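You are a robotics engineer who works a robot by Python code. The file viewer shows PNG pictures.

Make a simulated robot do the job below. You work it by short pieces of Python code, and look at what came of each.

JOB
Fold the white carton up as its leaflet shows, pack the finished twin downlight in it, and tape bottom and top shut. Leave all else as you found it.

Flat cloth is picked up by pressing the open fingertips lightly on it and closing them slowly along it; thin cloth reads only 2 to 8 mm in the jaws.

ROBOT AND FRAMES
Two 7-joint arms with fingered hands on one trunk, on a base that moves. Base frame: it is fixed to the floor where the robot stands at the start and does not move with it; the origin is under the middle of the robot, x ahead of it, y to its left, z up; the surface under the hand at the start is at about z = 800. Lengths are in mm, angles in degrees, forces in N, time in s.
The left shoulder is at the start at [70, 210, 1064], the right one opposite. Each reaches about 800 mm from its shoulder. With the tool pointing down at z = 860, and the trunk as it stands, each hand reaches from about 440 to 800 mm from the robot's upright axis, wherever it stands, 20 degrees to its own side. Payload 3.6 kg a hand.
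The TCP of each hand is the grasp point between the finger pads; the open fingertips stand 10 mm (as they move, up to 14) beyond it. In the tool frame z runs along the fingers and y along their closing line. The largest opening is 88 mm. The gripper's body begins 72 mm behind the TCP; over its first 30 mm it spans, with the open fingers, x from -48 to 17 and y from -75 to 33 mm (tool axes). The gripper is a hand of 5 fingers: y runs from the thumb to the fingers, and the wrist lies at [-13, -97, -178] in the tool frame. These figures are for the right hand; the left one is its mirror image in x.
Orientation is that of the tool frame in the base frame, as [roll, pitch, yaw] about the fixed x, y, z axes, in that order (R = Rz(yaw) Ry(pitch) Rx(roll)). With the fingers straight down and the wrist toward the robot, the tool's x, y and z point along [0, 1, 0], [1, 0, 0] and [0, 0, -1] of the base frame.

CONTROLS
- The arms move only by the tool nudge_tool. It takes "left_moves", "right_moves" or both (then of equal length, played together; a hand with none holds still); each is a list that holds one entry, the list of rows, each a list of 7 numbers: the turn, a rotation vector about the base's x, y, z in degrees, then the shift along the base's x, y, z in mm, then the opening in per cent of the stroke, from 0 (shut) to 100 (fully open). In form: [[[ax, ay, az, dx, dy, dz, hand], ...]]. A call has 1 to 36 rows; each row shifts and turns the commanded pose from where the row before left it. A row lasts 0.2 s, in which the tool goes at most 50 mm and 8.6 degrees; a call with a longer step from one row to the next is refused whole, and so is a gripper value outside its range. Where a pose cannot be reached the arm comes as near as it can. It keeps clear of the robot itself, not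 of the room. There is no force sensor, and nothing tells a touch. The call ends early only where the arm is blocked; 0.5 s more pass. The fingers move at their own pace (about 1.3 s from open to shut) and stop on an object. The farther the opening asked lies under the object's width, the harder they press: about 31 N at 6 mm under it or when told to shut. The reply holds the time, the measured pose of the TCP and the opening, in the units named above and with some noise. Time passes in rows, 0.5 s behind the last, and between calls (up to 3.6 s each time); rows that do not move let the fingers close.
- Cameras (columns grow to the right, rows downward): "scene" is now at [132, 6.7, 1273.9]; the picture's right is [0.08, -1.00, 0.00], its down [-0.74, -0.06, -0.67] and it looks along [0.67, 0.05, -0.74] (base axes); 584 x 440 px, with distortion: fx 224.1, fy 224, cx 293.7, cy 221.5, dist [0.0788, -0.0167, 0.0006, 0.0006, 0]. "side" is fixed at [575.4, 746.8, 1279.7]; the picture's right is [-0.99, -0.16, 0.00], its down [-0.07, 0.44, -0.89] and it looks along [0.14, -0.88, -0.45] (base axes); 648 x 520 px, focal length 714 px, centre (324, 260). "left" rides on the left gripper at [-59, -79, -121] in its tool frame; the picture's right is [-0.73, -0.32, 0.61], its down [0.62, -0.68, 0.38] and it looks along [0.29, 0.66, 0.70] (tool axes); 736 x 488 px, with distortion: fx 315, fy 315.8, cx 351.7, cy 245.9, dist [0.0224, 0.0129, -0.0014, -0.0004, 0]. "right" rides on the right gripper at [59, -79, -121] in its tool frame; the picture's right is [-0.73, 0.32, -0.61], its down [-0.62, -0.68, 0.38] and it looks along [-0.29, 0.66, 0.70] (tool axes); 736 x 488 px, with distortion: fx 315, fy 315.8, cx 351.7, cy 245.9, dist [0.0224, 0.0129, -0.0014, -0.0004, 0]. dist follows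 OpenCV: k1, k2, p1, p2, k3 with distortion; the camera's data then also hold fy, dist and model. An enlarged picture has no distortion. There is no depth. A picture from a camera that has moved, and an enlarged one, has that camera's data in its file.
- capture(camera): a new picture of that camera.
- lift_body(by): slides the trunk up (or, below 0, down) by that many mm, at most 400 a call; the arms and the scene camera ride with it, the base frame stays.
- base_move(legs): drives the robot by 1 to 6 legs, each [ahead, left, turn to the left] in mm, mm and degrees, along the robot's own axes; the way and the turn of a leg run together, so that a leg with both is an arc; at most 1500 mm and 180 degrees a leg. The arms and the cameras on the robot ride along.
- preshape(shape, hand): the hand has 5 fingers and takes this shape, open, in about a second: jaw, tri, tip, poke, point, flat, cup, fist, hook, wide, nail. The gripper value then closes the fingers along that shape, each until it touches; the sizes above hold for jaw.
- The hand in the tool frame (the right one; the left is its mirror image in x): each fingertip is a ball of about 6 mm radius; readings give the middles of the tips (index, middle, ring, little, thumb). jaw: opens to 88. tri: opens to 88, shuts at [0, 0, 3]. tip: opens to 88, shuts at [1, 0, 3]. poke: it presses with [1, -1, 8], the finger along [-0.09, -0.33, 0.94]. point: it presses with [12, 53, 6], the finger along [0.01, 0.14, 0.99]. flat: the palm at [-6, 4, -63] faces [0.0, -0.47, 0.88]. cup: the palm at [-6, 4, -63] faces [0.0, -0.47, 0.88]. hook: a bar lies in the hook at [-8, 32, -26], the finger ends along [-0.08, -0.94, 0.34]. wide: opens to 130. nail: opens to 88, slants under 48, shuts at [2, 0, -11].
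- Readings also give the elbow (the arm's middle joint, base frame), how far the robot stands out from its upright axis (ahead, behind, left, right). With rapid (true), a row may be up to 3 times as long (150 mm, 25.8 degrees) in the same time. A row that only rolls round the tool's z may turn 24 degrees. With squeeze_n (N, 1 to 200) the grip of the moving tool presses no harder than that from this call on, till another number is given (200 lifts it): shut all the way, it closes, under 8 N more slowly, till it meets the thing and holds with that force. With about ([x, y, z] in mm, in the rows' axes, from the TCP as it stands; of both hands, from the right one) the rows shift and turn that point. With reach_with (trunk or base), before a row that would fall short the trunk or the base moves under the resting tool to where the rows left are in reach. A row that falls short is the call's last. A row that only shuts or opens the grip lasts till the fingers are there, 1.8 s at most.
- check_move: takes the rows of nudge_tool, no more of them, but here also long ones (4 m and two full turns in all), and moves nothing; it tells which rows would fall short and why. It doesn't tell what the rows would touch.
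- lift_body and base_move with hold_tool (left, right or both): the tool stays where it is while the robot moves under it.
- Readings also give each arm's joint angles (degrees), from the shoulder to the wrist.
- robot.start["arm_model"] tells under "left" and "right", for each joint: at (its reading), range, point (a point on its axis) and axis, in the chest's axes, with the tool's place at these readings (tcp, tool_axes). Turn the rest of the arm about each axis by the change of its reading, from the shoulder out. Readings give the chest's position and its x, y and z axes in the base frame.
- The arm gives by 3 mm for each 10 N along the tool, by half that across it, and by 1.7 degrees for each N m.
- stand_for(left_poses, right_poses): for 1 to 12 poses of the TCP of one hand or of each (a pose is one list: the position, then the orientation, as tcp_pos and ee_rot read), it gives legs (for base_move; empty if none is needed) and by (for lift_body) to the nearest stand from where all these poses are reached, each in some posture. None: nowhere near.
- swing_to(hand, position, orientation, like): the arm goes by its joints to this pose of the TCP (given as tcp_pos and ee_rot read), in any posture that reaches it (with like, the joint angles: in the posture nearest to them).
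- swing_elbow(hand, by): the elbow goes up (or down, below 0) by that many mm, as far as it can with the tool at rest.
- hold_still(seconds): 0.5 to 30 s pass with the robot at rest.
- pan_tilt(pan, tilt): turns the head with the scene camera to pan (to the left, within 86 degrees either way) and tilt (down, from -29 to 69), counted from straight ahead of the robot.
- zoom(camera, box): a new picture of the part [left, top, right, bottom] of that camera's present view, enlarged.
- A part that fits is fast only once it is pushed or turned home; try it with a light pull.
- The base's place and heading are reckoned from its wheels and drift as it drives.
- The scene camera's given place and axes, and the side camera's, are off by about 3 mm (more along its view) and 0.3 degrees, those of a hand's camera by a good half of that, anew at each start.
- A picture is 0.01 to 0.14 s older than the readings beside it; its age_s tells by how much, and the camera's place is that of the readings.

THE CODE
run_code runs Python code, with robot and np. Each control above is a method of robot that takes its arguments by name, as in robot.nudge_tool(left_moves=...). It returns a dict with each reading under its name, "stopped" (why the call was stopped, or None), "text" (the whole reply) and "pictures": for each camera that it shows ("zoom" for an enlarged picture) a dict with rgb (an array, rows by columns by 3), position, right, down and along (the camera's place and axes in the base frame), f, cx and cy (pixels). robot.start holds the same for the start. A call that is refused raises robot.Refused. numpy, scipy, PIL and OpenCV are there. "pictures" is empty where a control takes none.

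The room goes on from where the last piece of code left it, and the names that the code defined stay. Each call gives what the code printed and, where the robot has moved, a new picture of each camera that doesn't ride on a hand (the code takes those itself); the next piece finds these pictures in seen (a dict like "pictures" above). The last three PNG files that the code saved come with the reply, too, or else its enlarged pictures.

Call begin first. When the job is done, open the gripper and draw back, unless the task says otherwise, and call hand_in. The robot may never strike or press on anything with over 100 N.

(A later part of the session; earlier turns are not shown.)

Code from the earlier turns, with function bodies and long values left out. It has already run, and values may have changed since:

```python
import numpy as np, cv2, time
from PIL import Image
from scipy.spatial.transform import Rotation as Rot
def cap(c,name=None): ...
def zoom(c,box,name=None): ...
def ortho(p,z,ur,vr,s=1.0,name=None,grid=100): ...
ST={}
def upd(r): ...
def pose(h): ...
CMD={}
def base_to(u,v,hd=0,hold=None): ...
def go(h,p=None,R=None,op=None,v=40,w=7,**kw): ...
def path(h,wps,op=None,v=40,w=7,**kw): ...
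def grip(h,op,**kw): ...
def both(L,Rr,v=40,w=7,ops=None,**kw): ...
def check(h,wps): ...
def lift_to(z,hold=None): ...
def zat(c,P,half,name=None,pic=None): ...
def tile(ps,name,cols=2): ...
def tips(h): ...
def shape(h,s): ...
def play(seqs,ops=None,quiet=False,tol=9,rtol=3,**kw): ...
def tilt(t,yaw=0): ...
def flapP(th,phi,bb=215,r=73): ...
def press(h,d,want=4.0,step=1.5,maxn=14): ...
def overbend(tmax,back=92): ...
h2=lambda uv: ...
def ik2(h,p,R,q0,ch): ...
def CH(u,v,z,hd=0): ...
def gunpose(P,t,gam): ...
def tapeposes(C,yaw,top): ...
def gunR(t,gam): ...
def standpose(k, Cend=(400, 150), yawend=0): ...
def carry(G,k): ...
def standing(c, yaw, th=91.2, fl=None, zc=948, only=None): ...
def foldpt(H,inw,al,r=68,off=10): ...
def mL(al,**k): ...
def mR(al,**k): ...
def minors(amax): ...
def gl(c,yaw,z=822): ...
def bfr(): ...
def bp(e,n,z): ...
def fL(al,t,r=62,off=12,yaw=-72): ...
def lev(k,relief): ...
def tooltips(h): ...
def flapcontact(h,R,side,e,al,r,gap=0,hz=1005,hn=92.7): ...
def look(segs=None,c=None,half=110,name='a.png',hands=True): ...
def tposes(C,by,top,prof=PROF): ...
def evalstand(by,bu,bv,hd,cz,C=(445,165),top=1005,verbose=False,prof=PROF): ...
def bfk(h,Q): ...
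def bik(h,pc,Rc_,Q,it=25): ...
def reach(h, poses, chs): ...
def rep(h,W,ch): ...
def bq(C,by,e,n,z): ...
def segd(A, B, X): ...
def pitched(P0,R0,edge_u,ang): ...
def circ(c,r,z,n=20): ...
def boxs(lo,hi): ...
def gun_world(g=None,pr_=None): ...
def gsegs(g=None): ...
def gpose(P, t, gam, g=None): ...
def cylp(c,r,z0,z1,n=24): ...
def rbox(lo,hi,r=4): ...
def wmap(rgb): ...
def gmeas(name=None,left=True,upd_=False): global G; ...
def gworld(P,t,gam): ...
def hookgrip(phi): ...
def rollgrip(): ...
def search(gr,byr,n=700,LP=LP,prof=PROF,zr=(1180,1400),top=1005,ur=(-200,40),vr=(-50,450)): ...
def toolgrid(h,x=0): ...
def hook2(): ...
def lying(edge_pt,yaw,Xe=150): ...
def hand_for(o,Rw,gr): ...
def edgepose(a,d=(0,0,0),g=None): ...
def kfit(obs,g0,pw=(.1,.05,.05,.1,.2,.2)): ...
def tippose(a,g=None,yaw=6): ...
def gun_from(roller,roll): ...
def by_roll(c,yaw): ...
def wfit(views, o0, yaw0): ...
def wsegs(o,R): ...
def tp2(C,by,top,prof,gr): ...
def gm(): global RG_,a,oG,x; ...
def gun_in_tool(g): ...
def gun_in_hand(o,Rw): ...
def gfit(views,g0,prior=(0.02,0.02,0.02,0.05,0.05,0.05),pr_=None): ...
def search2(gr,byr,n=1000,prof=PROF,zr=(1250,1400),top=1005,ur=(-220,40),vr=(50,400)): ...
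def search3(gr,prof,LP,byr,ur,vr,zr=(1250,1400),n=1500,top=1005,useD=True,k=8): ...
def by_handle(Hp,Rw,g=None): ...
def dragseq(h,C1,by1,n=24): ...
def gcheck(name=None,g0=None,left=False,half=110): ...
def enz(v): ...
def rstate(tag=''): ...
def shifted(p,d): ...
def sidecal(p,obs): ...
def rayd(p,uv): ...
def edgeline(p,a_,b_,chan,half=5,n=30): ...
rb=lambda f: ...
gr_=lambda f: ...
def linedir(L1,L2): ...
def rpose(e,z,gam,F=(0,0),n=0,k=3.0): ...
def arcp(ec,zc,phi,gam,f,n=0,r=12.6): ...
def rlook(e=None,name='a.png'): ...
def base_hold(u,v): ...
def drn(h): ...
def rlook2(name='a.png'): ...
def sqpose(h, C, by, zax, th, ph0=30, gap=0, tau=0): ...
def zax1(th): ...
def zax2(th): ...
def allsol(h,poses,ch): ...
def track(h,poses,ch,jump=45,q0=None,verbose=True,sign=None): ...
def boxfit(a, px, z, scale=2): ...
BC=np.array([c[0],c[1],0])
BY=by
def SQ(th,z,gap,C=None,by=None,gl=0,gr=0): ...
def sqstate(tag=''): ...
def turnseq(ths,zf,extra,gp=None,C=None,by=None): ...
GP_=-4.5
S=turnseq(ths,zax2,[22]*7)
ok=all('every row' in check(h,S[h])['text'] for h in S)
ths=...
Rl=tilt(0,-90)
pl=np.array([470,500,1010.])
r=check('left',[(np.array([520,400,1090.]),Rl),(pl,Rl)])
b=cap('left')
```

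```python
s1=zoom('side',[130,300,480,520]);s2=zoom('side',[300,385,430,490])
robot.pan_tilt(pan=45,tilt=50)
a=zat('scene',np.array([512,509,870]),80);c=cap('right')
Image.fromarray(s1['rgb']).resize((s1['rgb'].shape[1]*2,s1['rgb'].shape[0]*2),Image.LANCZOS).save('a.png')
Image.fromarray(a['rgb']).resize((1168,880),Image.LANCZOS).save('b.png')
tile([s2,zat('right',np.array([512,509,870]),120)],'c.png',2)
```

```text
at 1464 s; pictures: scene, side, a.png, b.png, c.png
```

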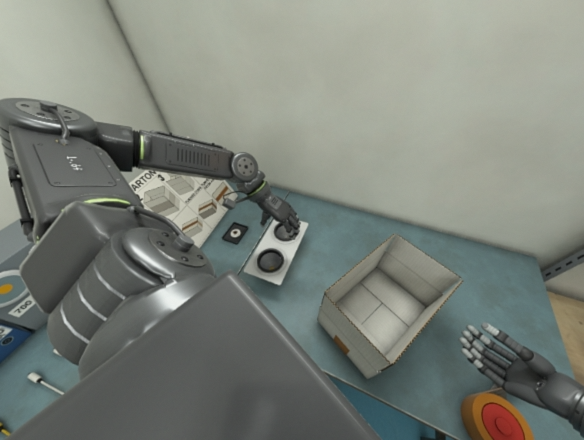

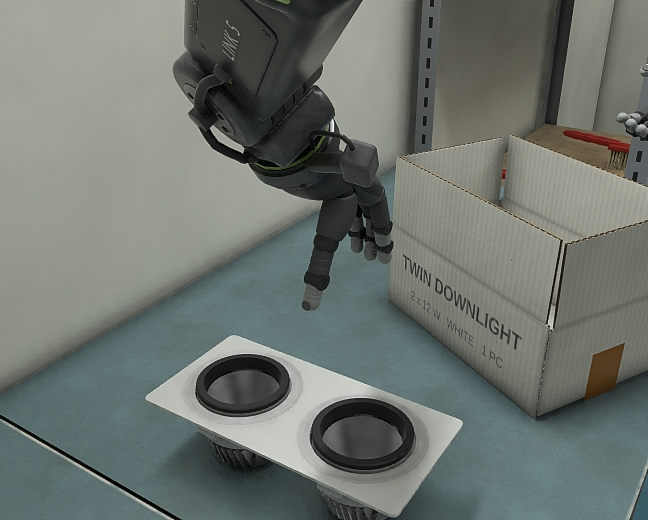

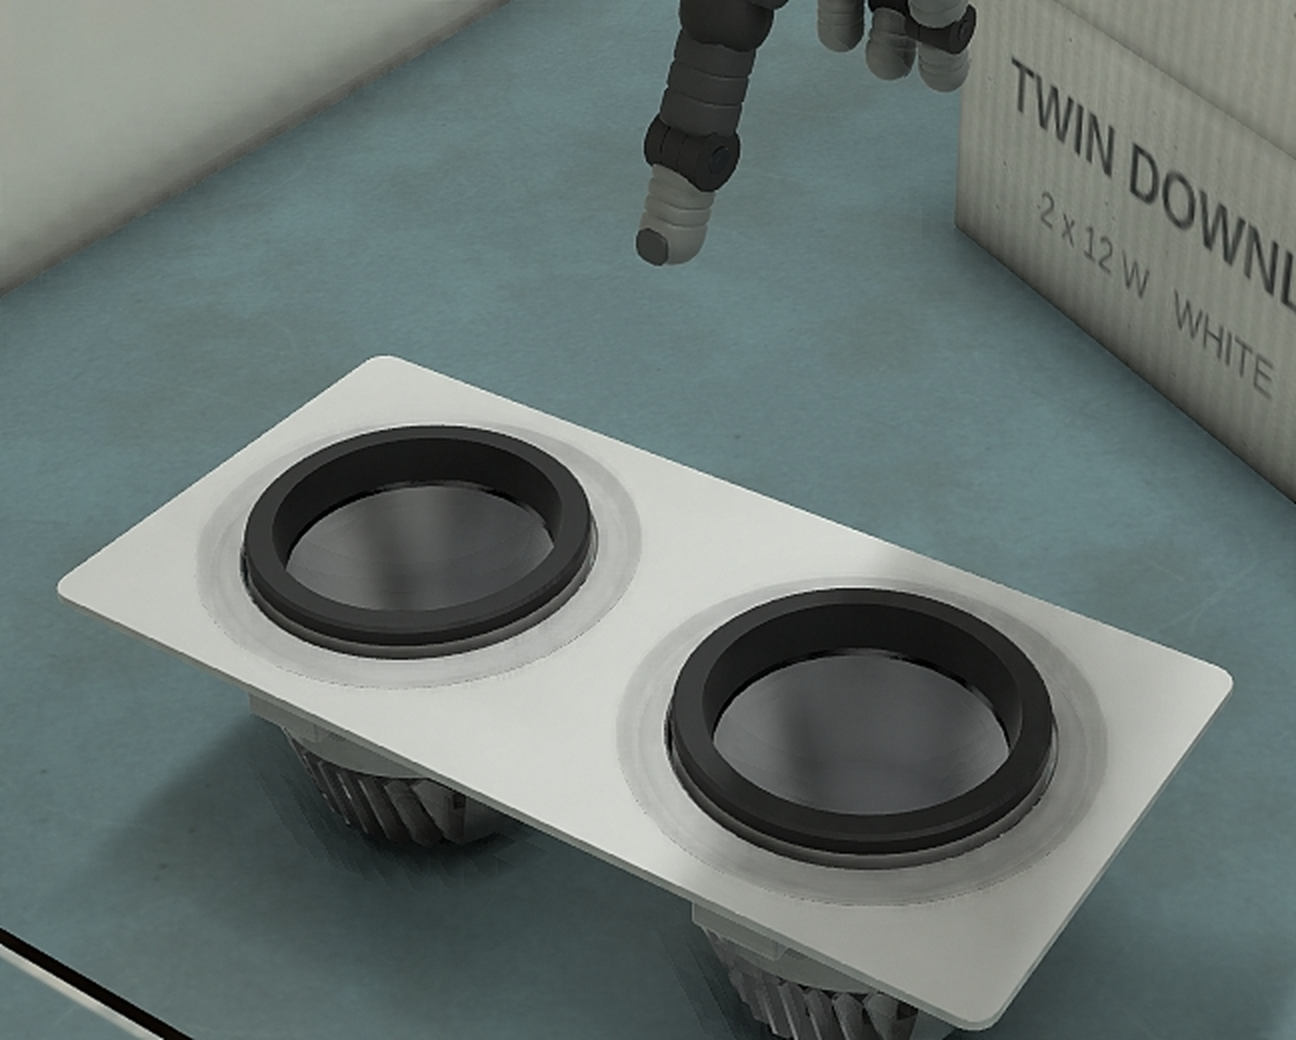

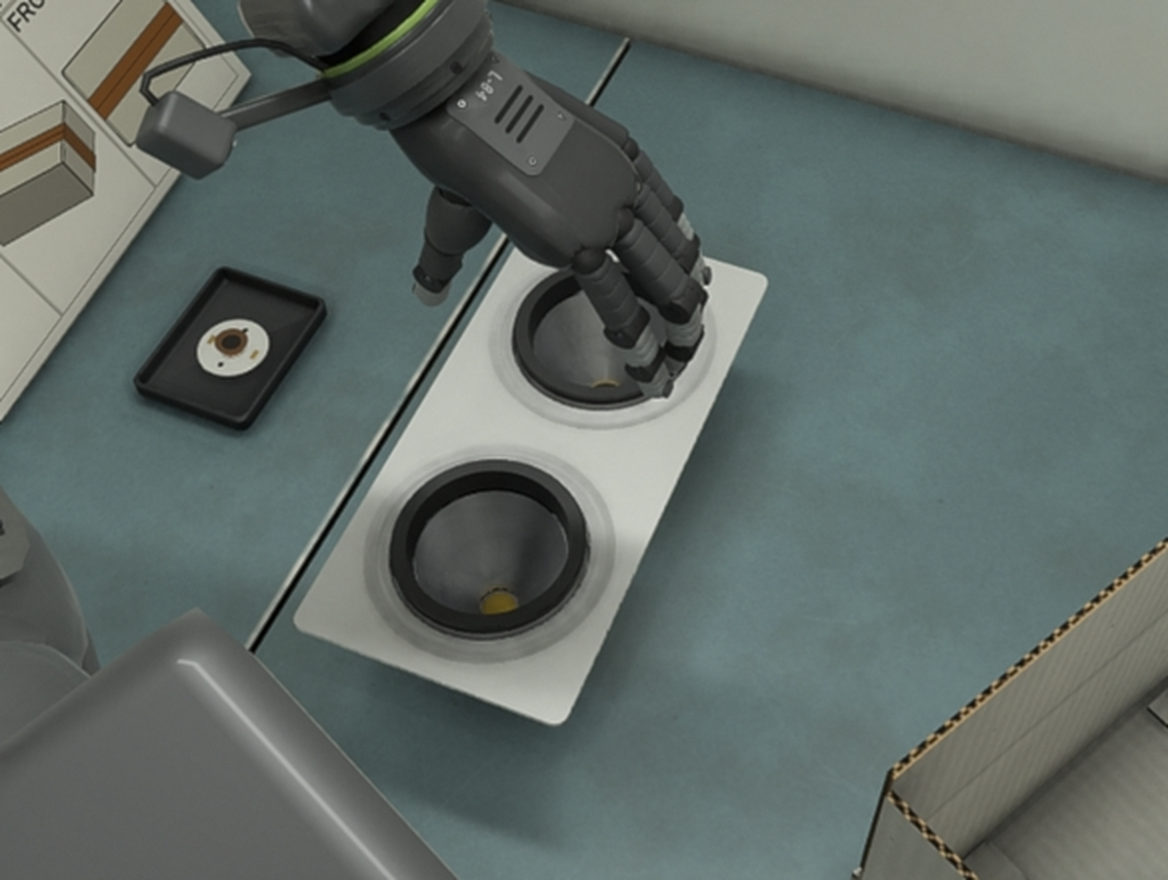

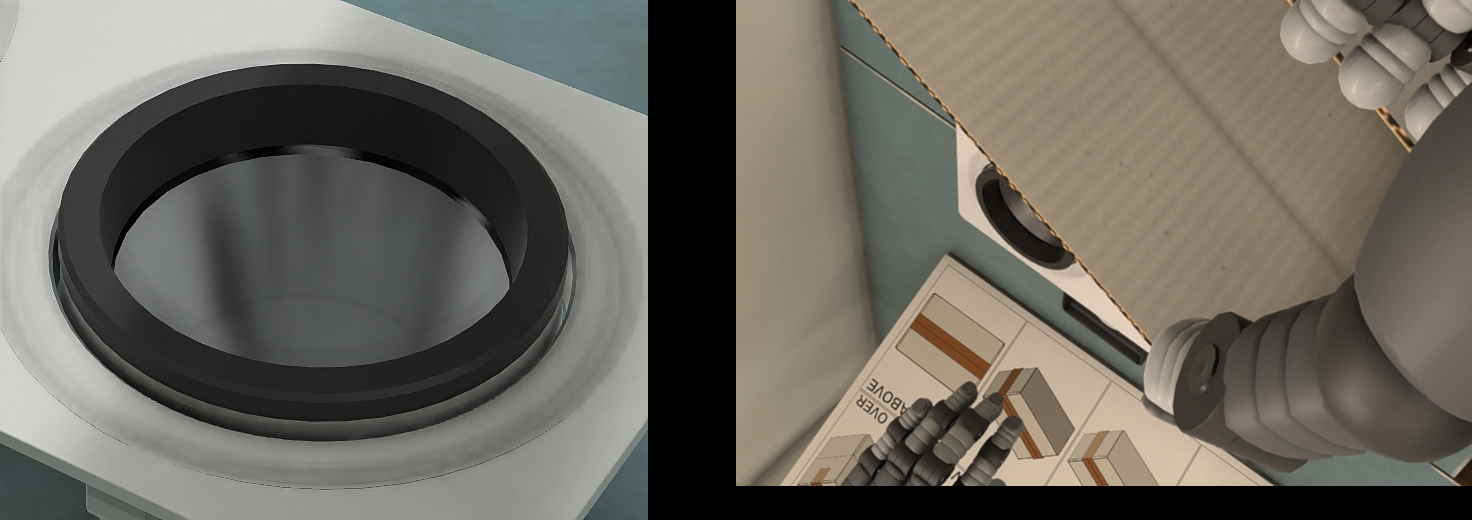

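```python
b1=zoom('left',[290,200,736,488])
go('left',[560,470,1000],tilt(0,-90),v=25,quiet=True);b2=cap('left')
go('left',[560,530,960],tilt(0,-90),v=25,quiet=True);b3=cap('left')
ims=[ortho(p,879,(360,660),(420,600),s=2.5,grid=50) for p in (a,b,b2,b3)]
tile(ims,'a.png',4);tile([b2,b3],'b.png',2)
```

```text
at 1472 s; pictures: scene, side, a.png, b.png
```

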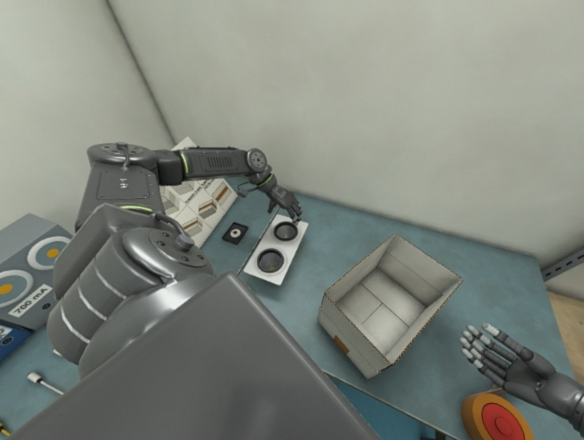

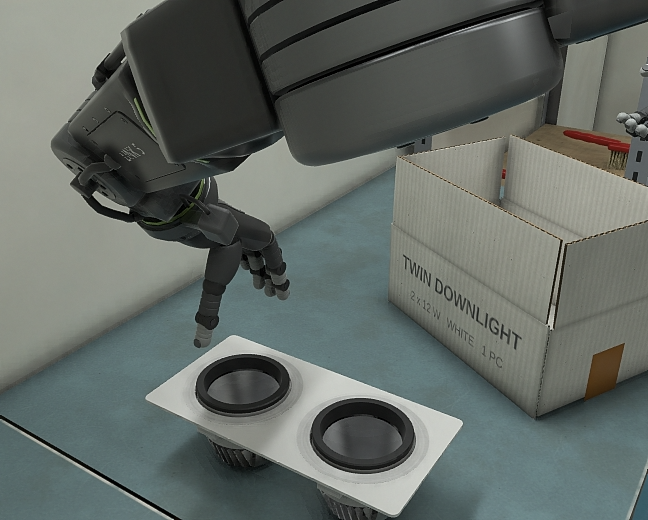

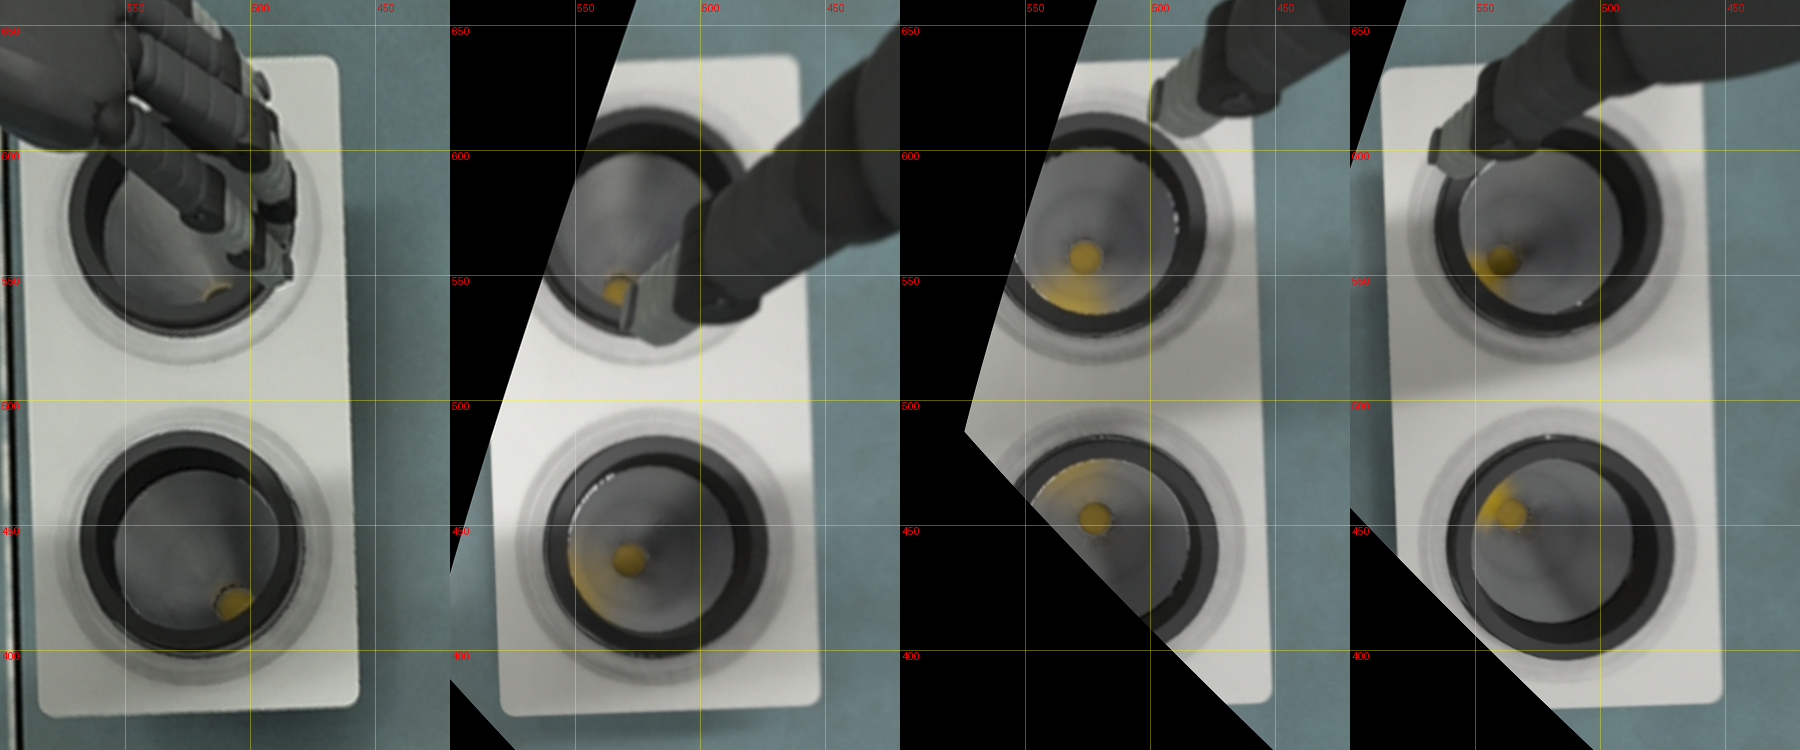

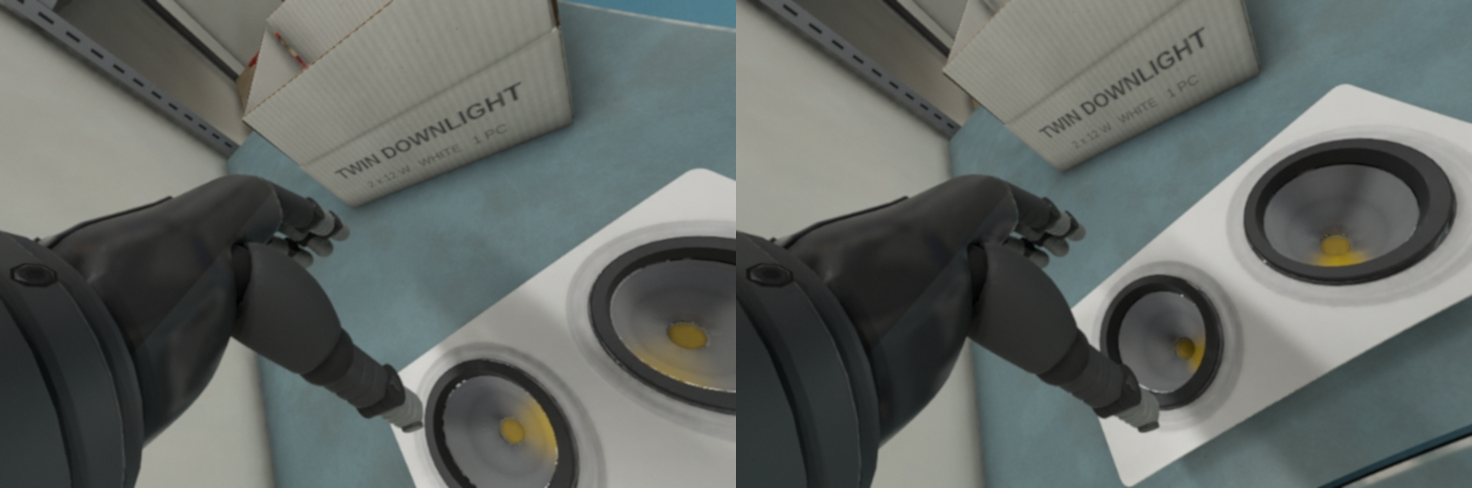

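```python
LC=np.array([506,520,0.]);LY=2.0
shape('left','tri')
for op in (100,90,70):
    grip('left',op,quiet=True);print(op,ST['left_opening'] if 'left_opening' in ST else '',tooltips('left').round(1).tolist())
grip('left',90,quiet=True)
for zc in (1320,1400):
    W=[(LC+[0,0,z],tilt(0,LY)) for z in (878,990,1110)]+[((LC+BC)/2+[0,0,1110],tilt(0,-13))]+[(BC+[0,0,z],tilt(0,BY-90)) for z in (1110,990,885)]
    track('left',W,CH(13,290,zc,-21.6))
print([k for k in ST])
```

```text
100 86.1 [[-7.1, 48.8, 2.1], [6.3, 50.3, 2.4], [20.7, -6.3, -45.7], [31.5, -7.3, -50.8], [-0.3, -50.4, 0.6]]
90 79.6 [[-6.7, 41.7, 5.4], [7.2, 45.2, 3.4], [20.7, -6.3, -45.7], [31.0, -7.1, -51.0], [0.5, -46.1, 1.9]]
70 60.1 [[-6.9, 36.3, 4.1], [7.6, 36.6, 3.3], [20.7, -6.3, -45.7], [31.0, -7.1, -51.0], [0.3, -35.7, 1.4]]
left margin 0
   [506. 520. 878.] 30 [  52.   80. -105.  114.    5.  -48.  108.] wr [ 409.  529. 1056.] el [ 319.  714. 1264.]
   [506. 520. 990.] 14 [  85.   94. -120.  130.   24.  -55.   87.] wr [ 409.  529. 1168.] el [ 268.  746. 1306.]
   [ 506.  520. 1110.] 6 [  98.  103. -105.  138.   50.  -70.   67.] wr [ 409.  529. 1288.] el [ 228.  759. 1307.]
   [ 472.  347. 1110.] 1 [ 123.   64. -135.  143.   48.  -70.   97.] wr [ 381.  381. 1288.] el [ 381.  656. 1388.]
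   [ 438.  174. 1110.] 2 [  98.   34. -105.  129.   51.  -79.   97.] wr [ 358.  230. 1288.] el [ 457.  498. 1351.]
   [438. 174. 990.] 10 [  89.   28. -120.  121.   32.  -71.  107.] wr [ 358.  230. 1168.] el [ 460.  470. 1300.]
   [438. 174. 885.] 12 [  83.   17. -135.  107.   22.  -61.  122.] wr [ 358.  230. 1063.] el [ 453.  419. 1265.]
left margin 5
   [506. 520. 878.] 38 [ 20.  68. -75.  98.  -3. -43. 106.] wr [ 409.  529. 1056.] el [ 305.  696. 1273.]
   [506. 520. 990.] 25 [  56.   84. -105.  119.    9.  -49.  103.] wr [ 409.  529. 1168.] el [ 307.  724. 1361.]
   [ 506.  520. 1110.] 10 [  78.   98. -105.  134.   33.  -58.   81.] wr [ 409.  529. 1288.] el [ 253.  752. 1396.]
   [ 472.  347. 1110.] 5 [ 105.   61. -135.  139.   30.  -68.  105.] wr [ 381.  381. 1288.] el [ 403.  639. 1425.]
   [ 438.  174. 1110.] 10 [  96.   28. -120.  125.   39.  -71.  107.] wr [ 358.  230. 1288.] el [ 460.  472. 1417.]
   [438. 174. 990.] 12 [  87.   18. -135.  111.   24.  -62.  122.] wr [ 358.  230. 1168.] el [ 457.  421. 1367.]
   [438. 174. 885.] 12 [  71.   14. -135.   92.   14.  -57.  123.] wr [ 358.  230. 1063.] el [ 432.  410. 1281.]
['stopped', 'text', 'clock', 'left_tcp_pos', 'left_ee_rot', 'left_opening', 'left_shape', 'left_fingertips', 'left_joint angles', 'left_elbow', 'right_tcp_pos', 'right_ee_rot', 'right_opening', 'right_shape', 'right_fingertips', 'right_joint angles', 'right_elbow', 'trunk travel left (down, up)', 'robot x, y, heading', 'stands out', 'chest position', 'chest axes', 'head pan, tilt', "left joints allow a turn about the tool's z of", "right joints allow a turn about the tool's z of", 'right hand out of reach, approached as far as the arm can', 'stopped in row 7 (left hand)', 'stopped in leg 1', 'left hand out of reach, approached as far as the arm can']
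at 1478 s; pictures: scene, side
```

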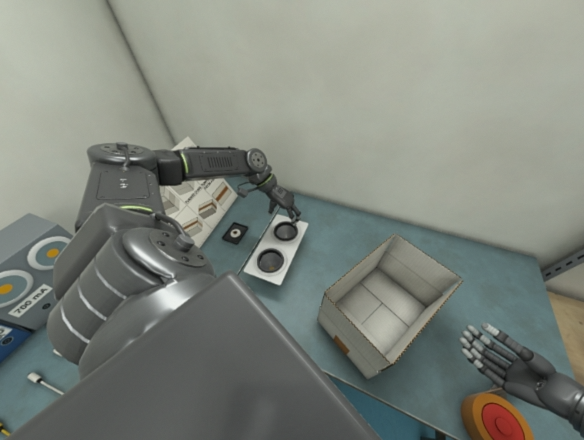

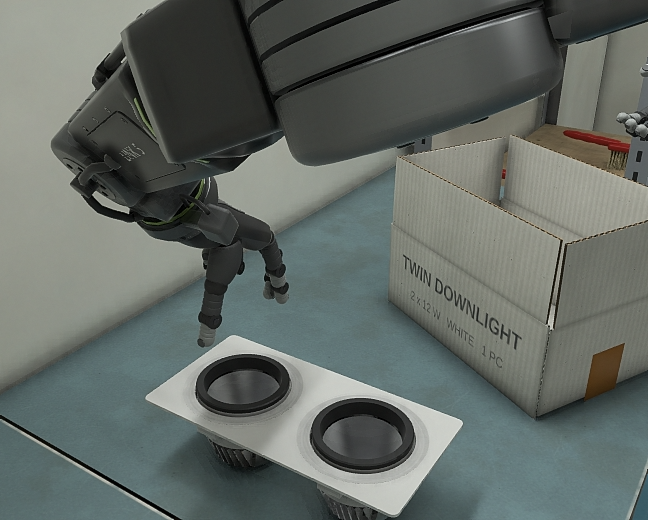

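```python
W=[(LC+[0,0,z],tilt(0,LY)) for z in (878,1105)]+[((LC+BC)/2+[0,0,1105],tilt(0,-13))]+[(BC+[0,0,z],tilt(0,BY-90)) for z in (1105,885)]
cand=[(u,v,1400,hd) for u in (-130,-90,-50) for v in (200,250,295) for hd in (-22,-12,0)]
M,Q,P=reach('left',W*len(cand),[CH(*c) for c in cand for _ in W]);M=M.reshape(len(cand),-1)
for i in np.argsort(-M.min(1))[:10]: print(cand[i],M[i].round())
```

```text
(-130, 200, 1400, -22) [39. 41. 31. 27. 37.]
(-130, 250, 1400, -22) [44. 35. 27. 27. 29.]
(-90, 200, 1400, -12) [44. 37. 27. 27. 27.]
(-90, 250, 1400, -22) [54. 34. 25. 25. 32.]
(-90, 200, 1400, -22) [51. 39. 24. 26. 39.]
(-130, 200, 1400, -12) [30. 38. 31. 27. 23.]
(-90, 295, 1400, -22) [48. 28. 23. 25. 24.]
(-50, 200, 1400, -12) [55. 35. 22. 25. 29.]
(-130, 295, 1400, -22) [47. 31. 27. 27. 21.]
(-50, 250, 1400, -12) [49. 29. 23. 24. 21.]
at 1478 s; pictures: none, as the robot has not moved
```

```python
lift_to(1400)
go('right',CMD['right'][0]+[-10,-70,0],v=25,quiet=True)
base_to(-100,252,-22);robot.pan_tilt(pan=25,tilt=45)
RLa=tilt(0,LY)
r=check('left',[(LC+[0,0,1020],RLa),(LC+[0,0,930],RLa)])
go('left',LC+[0,0,1020],RLa,v=25,w=6,quiet=True);go('left',LC+[0,0,935],RLa,v=20)
a=zat('scene',LC+[0,0,880],70);b=cap('left');s=zoom('side',[130,270,480,520])
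tile([ortho(p,879,(360,660),(420,600),s=2.5,grid=50) for p in (a,b)],'a.png',2);tile([a,b,s],'b.png',2)
```

```text
base [-101.21  247.9     0.  ] -21.7 None
left every row is in reach
left fingertips at the last pose, as now bent (base frame): [[714.0, 245.0, 925.0], [719.0, 258.0, 926.0], [678.0, 290.0, 975.0], [680.0, 300.0, 981.0], [633.0, 286.0, 926.0]]
left: p=[505.06 520.15 935.1 ] z=[  -0.    0. -100.] y=[100.   3.  -0.] op=80.2 elb=[ 210.  658. 1291.] q=[ 26.  70. -64.  87.  25. -34.  75.] dp=[-0.94  0.15  0.1 ] dr=[ 0.09  0.2  -0.2 ]
  chest [ -97.71  252.54 1400.1 ] t 1489.3
at 1489 s; pictures: scene, side, a.png, b.png
```

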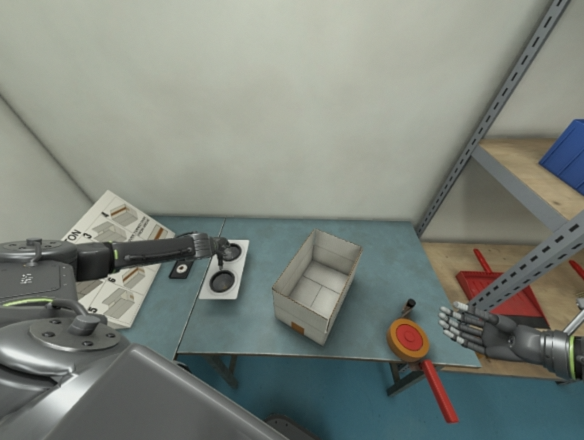

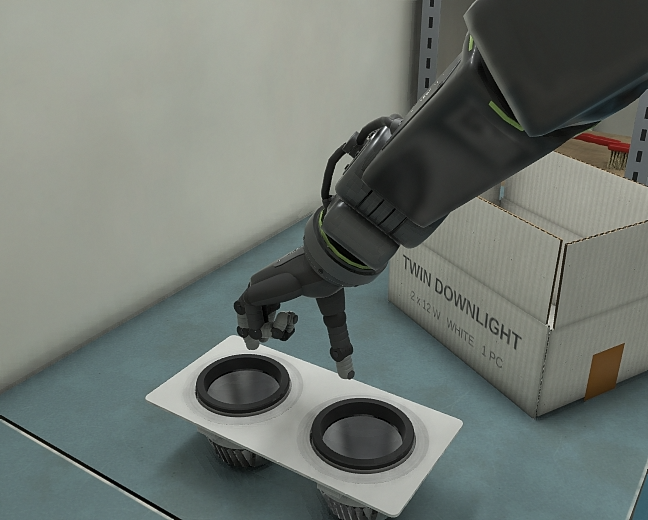

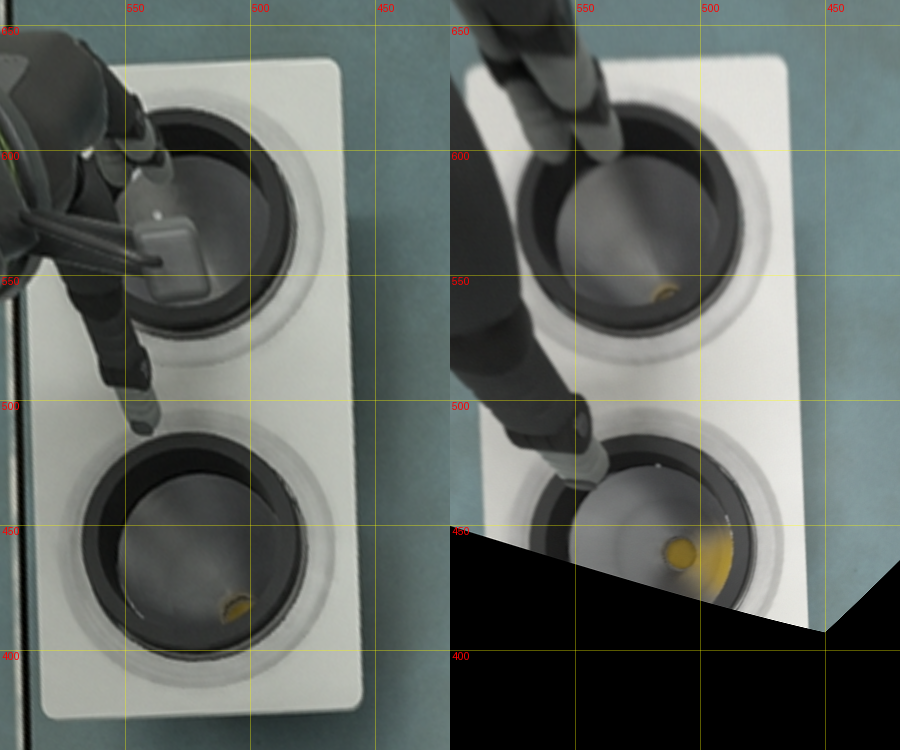

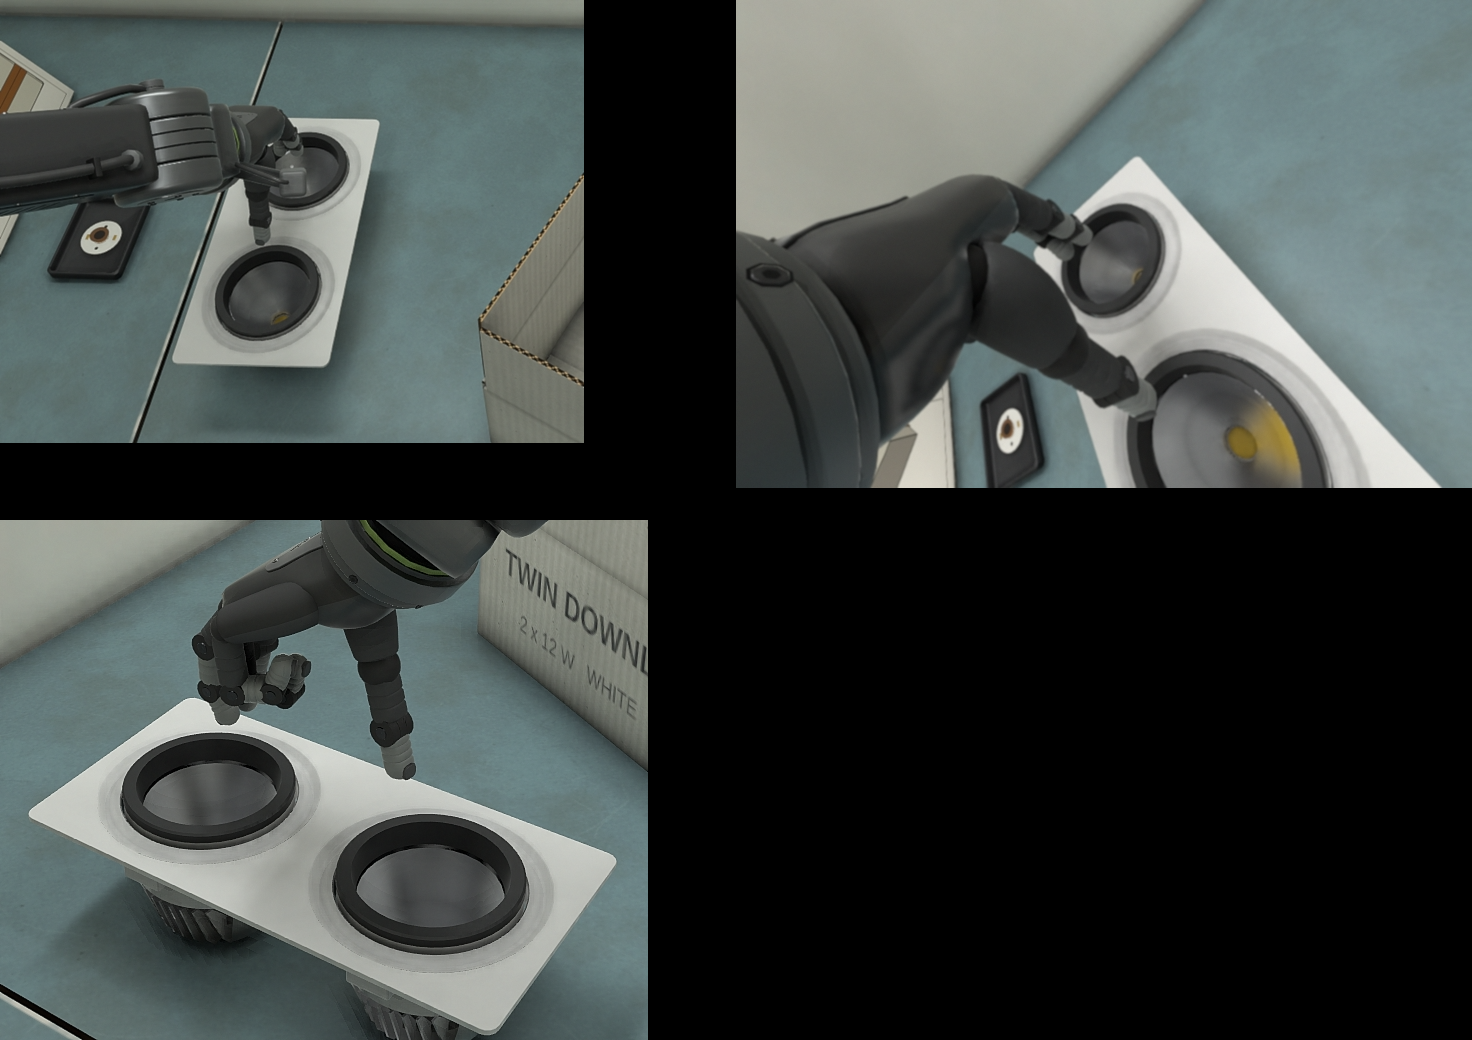

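```python
LC=np.array([506,524.5,0.])
go('left',LC+[0,0,905],RLa,v=10,op=97,quiet=True)
for z in (899,896,893,890,887,884,881,878):
    go('left',LC+[0,0,z],RLa,v=3,quiet=True);p,R=pose('left');dp=p-CMD['left'][0]
    print(z,dp.round(1),Rot.from_matrix(R@RLa.T).as_rotvec(degrees=True).round(1),tips('left')[[0,1,4],2].round(1))
    if dp[2]>2.3: break
tile([zat('scene',LC+[0,0,880],50),zat('left',LC+[0,0,880],200),zoom('side',[190,300,430,490])],'a.png',2)
```

```text
899 [0.8 1.4 0.1] [ 0.1  0.2 -0.1] [896.2 894.4 896.9]
896 [ 0.4 -0.3 -0.1] [ 0.1  0.2 -0.1] [893.  891.2 893.7]
893 [ 1.3  0.  -0.4] [ 0.1  0.2 -0.2] [889.7 887.9 890.4]
890 [ 0.2 -0.5 -0.3] [ 0.1  0.2 -0.1] [886.8 885.  887.5]
887 [-0.   1.9  0.3] [ 0.1  0.2 -0.1] [884.4 882.6 885.1]
884 [ 1.1 -0.9 -1.1] [ 0.1  0.2 -0.2] [880.  878.2 880.7]
881 [ 0.9 -0.  -1. ] [ 0.1  0.2 -0.1] [877.1 875.3 877.8]
878 [ 1.   2.  -0.2] [ 0.1  0.2 -0.1] [874.9 873.1 875.6]
at 1497 s; pictures: scene, side, a.png
```

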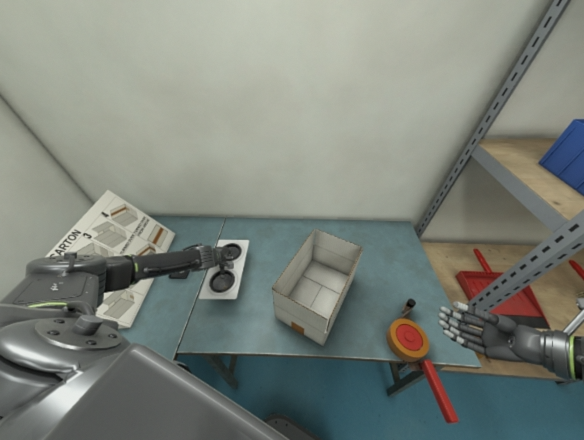

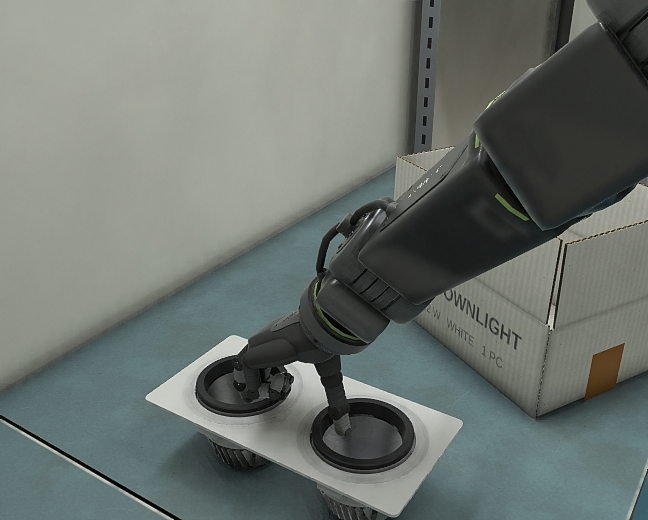

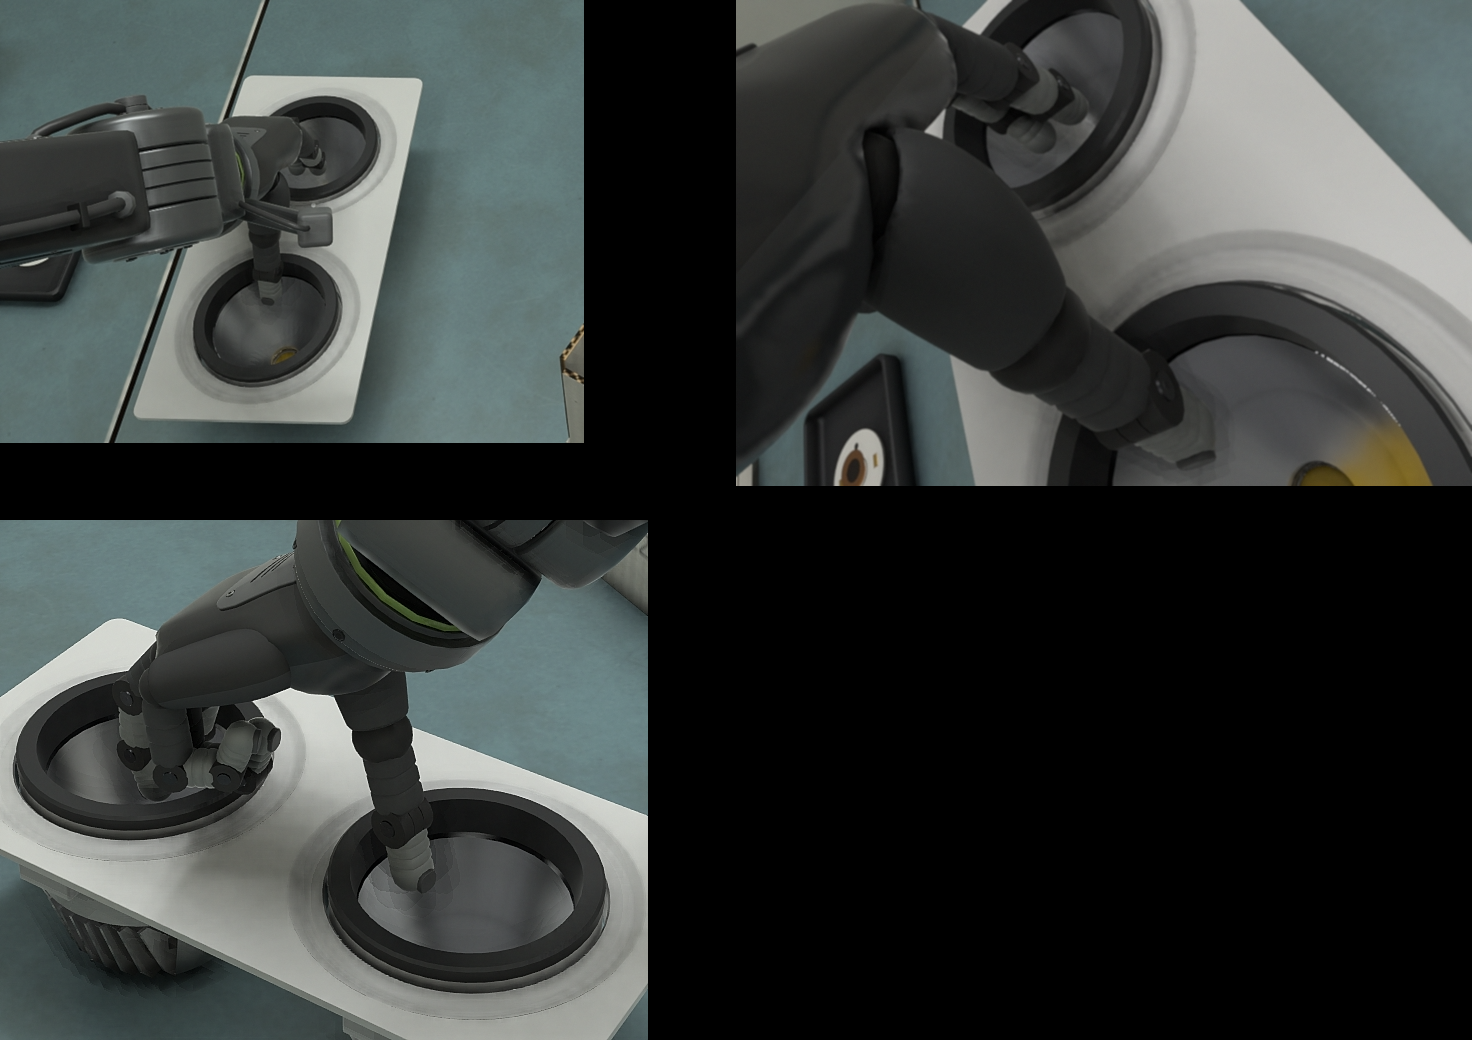

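```python
go('left',LC+[0,0,877],RLa,v=3,quiet=True)
grip('left',0,squeeze_n=30);print(tooltips('left').round(1).tolist())
for z in (881,885,892):
    go('left',LC+[0,0,z],RLa,v=2,quiet=True);p,R=pose('left');dp=p-CMD['left'][0]
    print(z,dp.round(1),Rot.from_matrix(R@RLa.T).as_rotvec(degrees=True).round(1),ST['left_opening'])
b0=cap('left')
tile([zat('scene',LC+[0,0,880],50),b0,zoom('side',[130,300,480,520]),zoom('side',[190,300,430,490])],'a.png',2)
```

```text
left: p=[505.75 523.75 878.4 ] z=[  -0.    0. -100.] y=[100.   3.  -0.] op=57.6 elb=[ 213.  632. 1251.] q=[ 24.  62. -63.  74.  20. -28.  76.] dp=[-0.25 -0.75  1.4 ] dr=[ 0.09  0.2  -0.1 ]
  chest [ -97.93  252.55 1399.6 ] t 1498.9
[[-7.0, 32.0, 4.3], [7.4, 32.4, 3.0], [21.0, -6.0, -48.4], [30.4, -6.9, -54.7], [-0.6, -35.1, 2.8]]
881 [ 0.3 -0.2 -2.3] [ 0.1  0.3 -0.1] 45.8
885 [-0.7  1.4 -3.3] [ 0.1  0.2 -0.1] 45.4
892 [ 0.8  0.7 -0.6] [ 0.1  0.2 -0.2] 45.4
at 1502 s; pictures: scene, side, a.png
```

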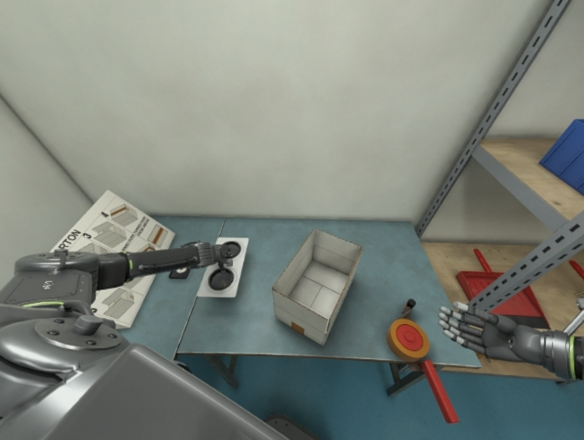

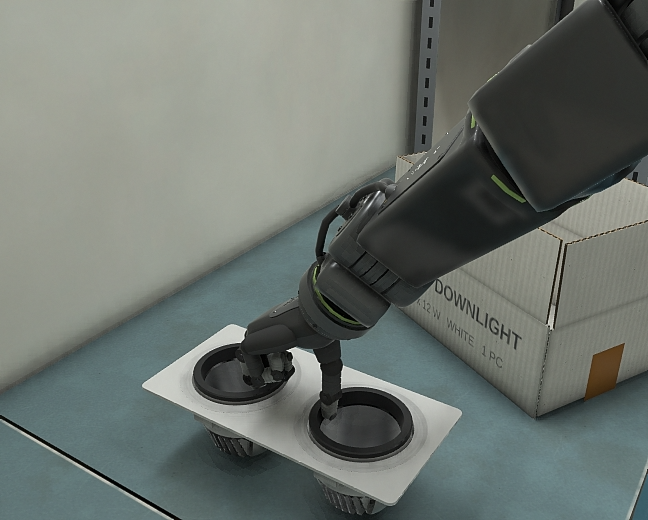

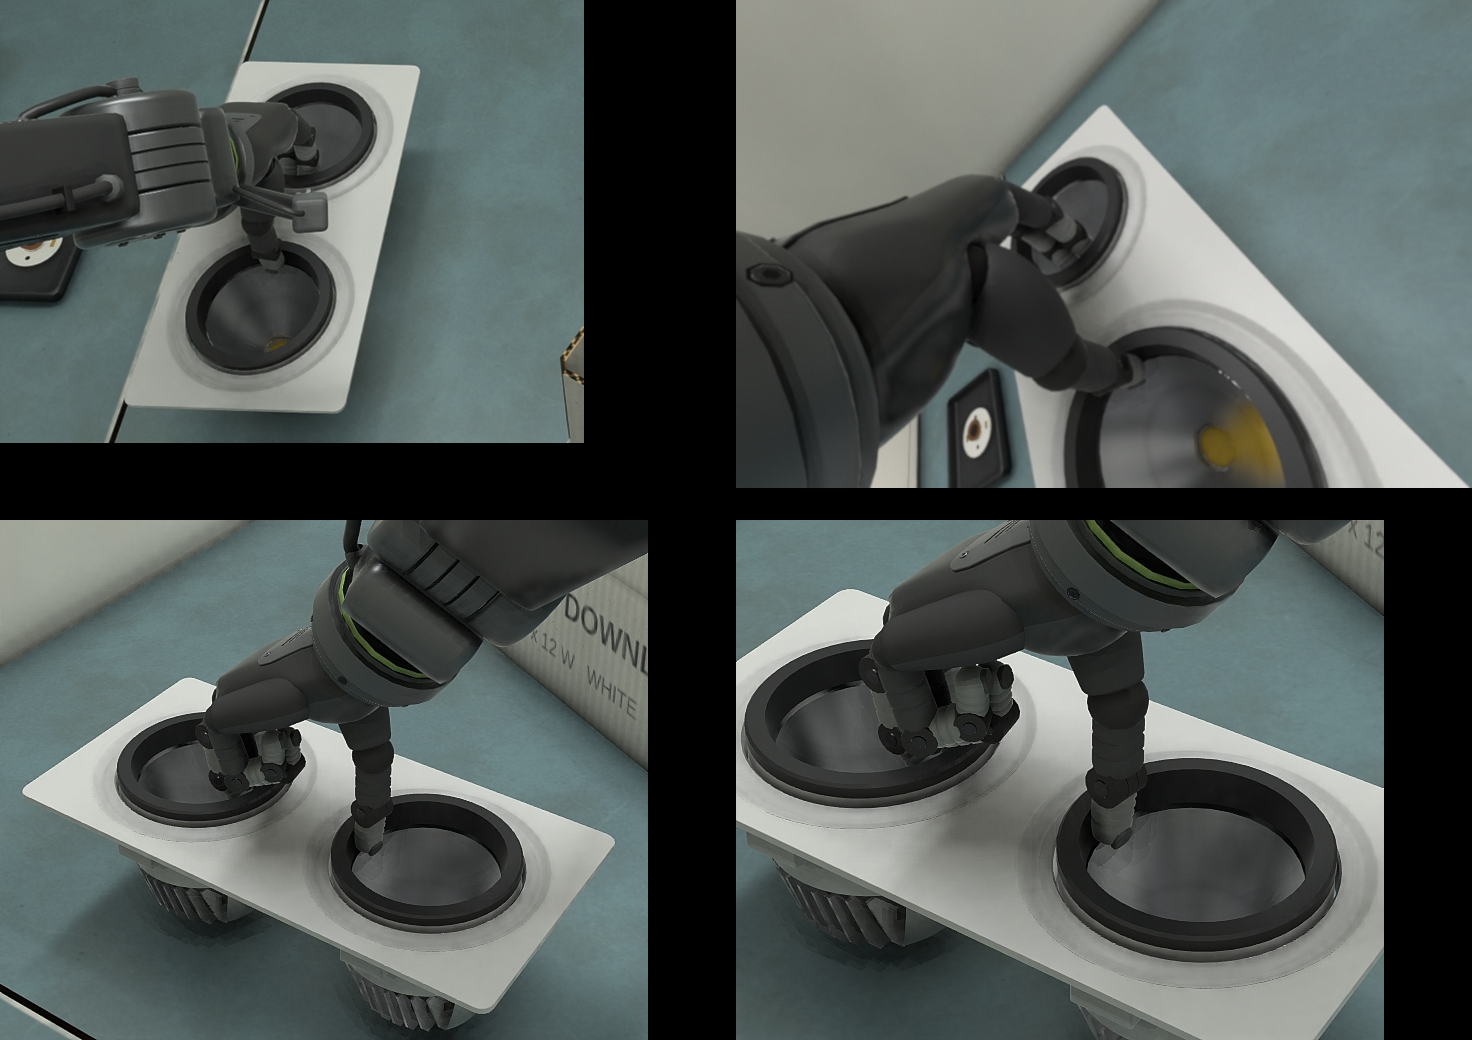

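```python
print(tooltips('left').round(1).tolist())
go('left',LC+[0,0,897],RLa,v=3,quiet=True);b0=cap('left')
upd(robot.hold_still(seconds=6));b1=cap('left');print(ST['left_opening'],tooltips('left').round(1).tolist())
g0=cv2.cvtColor(b0['rgb'],cv2.COLOR_RGB2GRAY).astype('f4')[100:480,330:736];g1=cv2.cvtColor(b1['rgb'],cv2.COLOR_RGB2GRAY).astype('f4')[100:480,330:736]
print(cv2.phaseCorrelate(g0,g1))
a=zat('scene',bp(0,0,960),80);Image.fromarray(a['rgb']).resize((1168,880),Image.LANCZOS).save('a.png');tile([b0,b1],'b.png',2)
```

```text
[[-7.6, 32.0, 2.7], [7.6, 32.7, 3.7], [20.8, -5.1, -53.8], [30.6, -5.9, -57.9], [0.3, -34.6, 3.2]]
45.7 [[-8.0, 31.3, 3.1], [7.6, 32.7, 3.7], [20.6, -5.2, -54.6], [31.1, -4.8, -59.1], [0.3, -34.6, 3.2]]
((0.0893551859006152, 0.022070425986470354), 0.9857028441296684)
at 1509 s; pictures: scene, side, a.png, b.png
```

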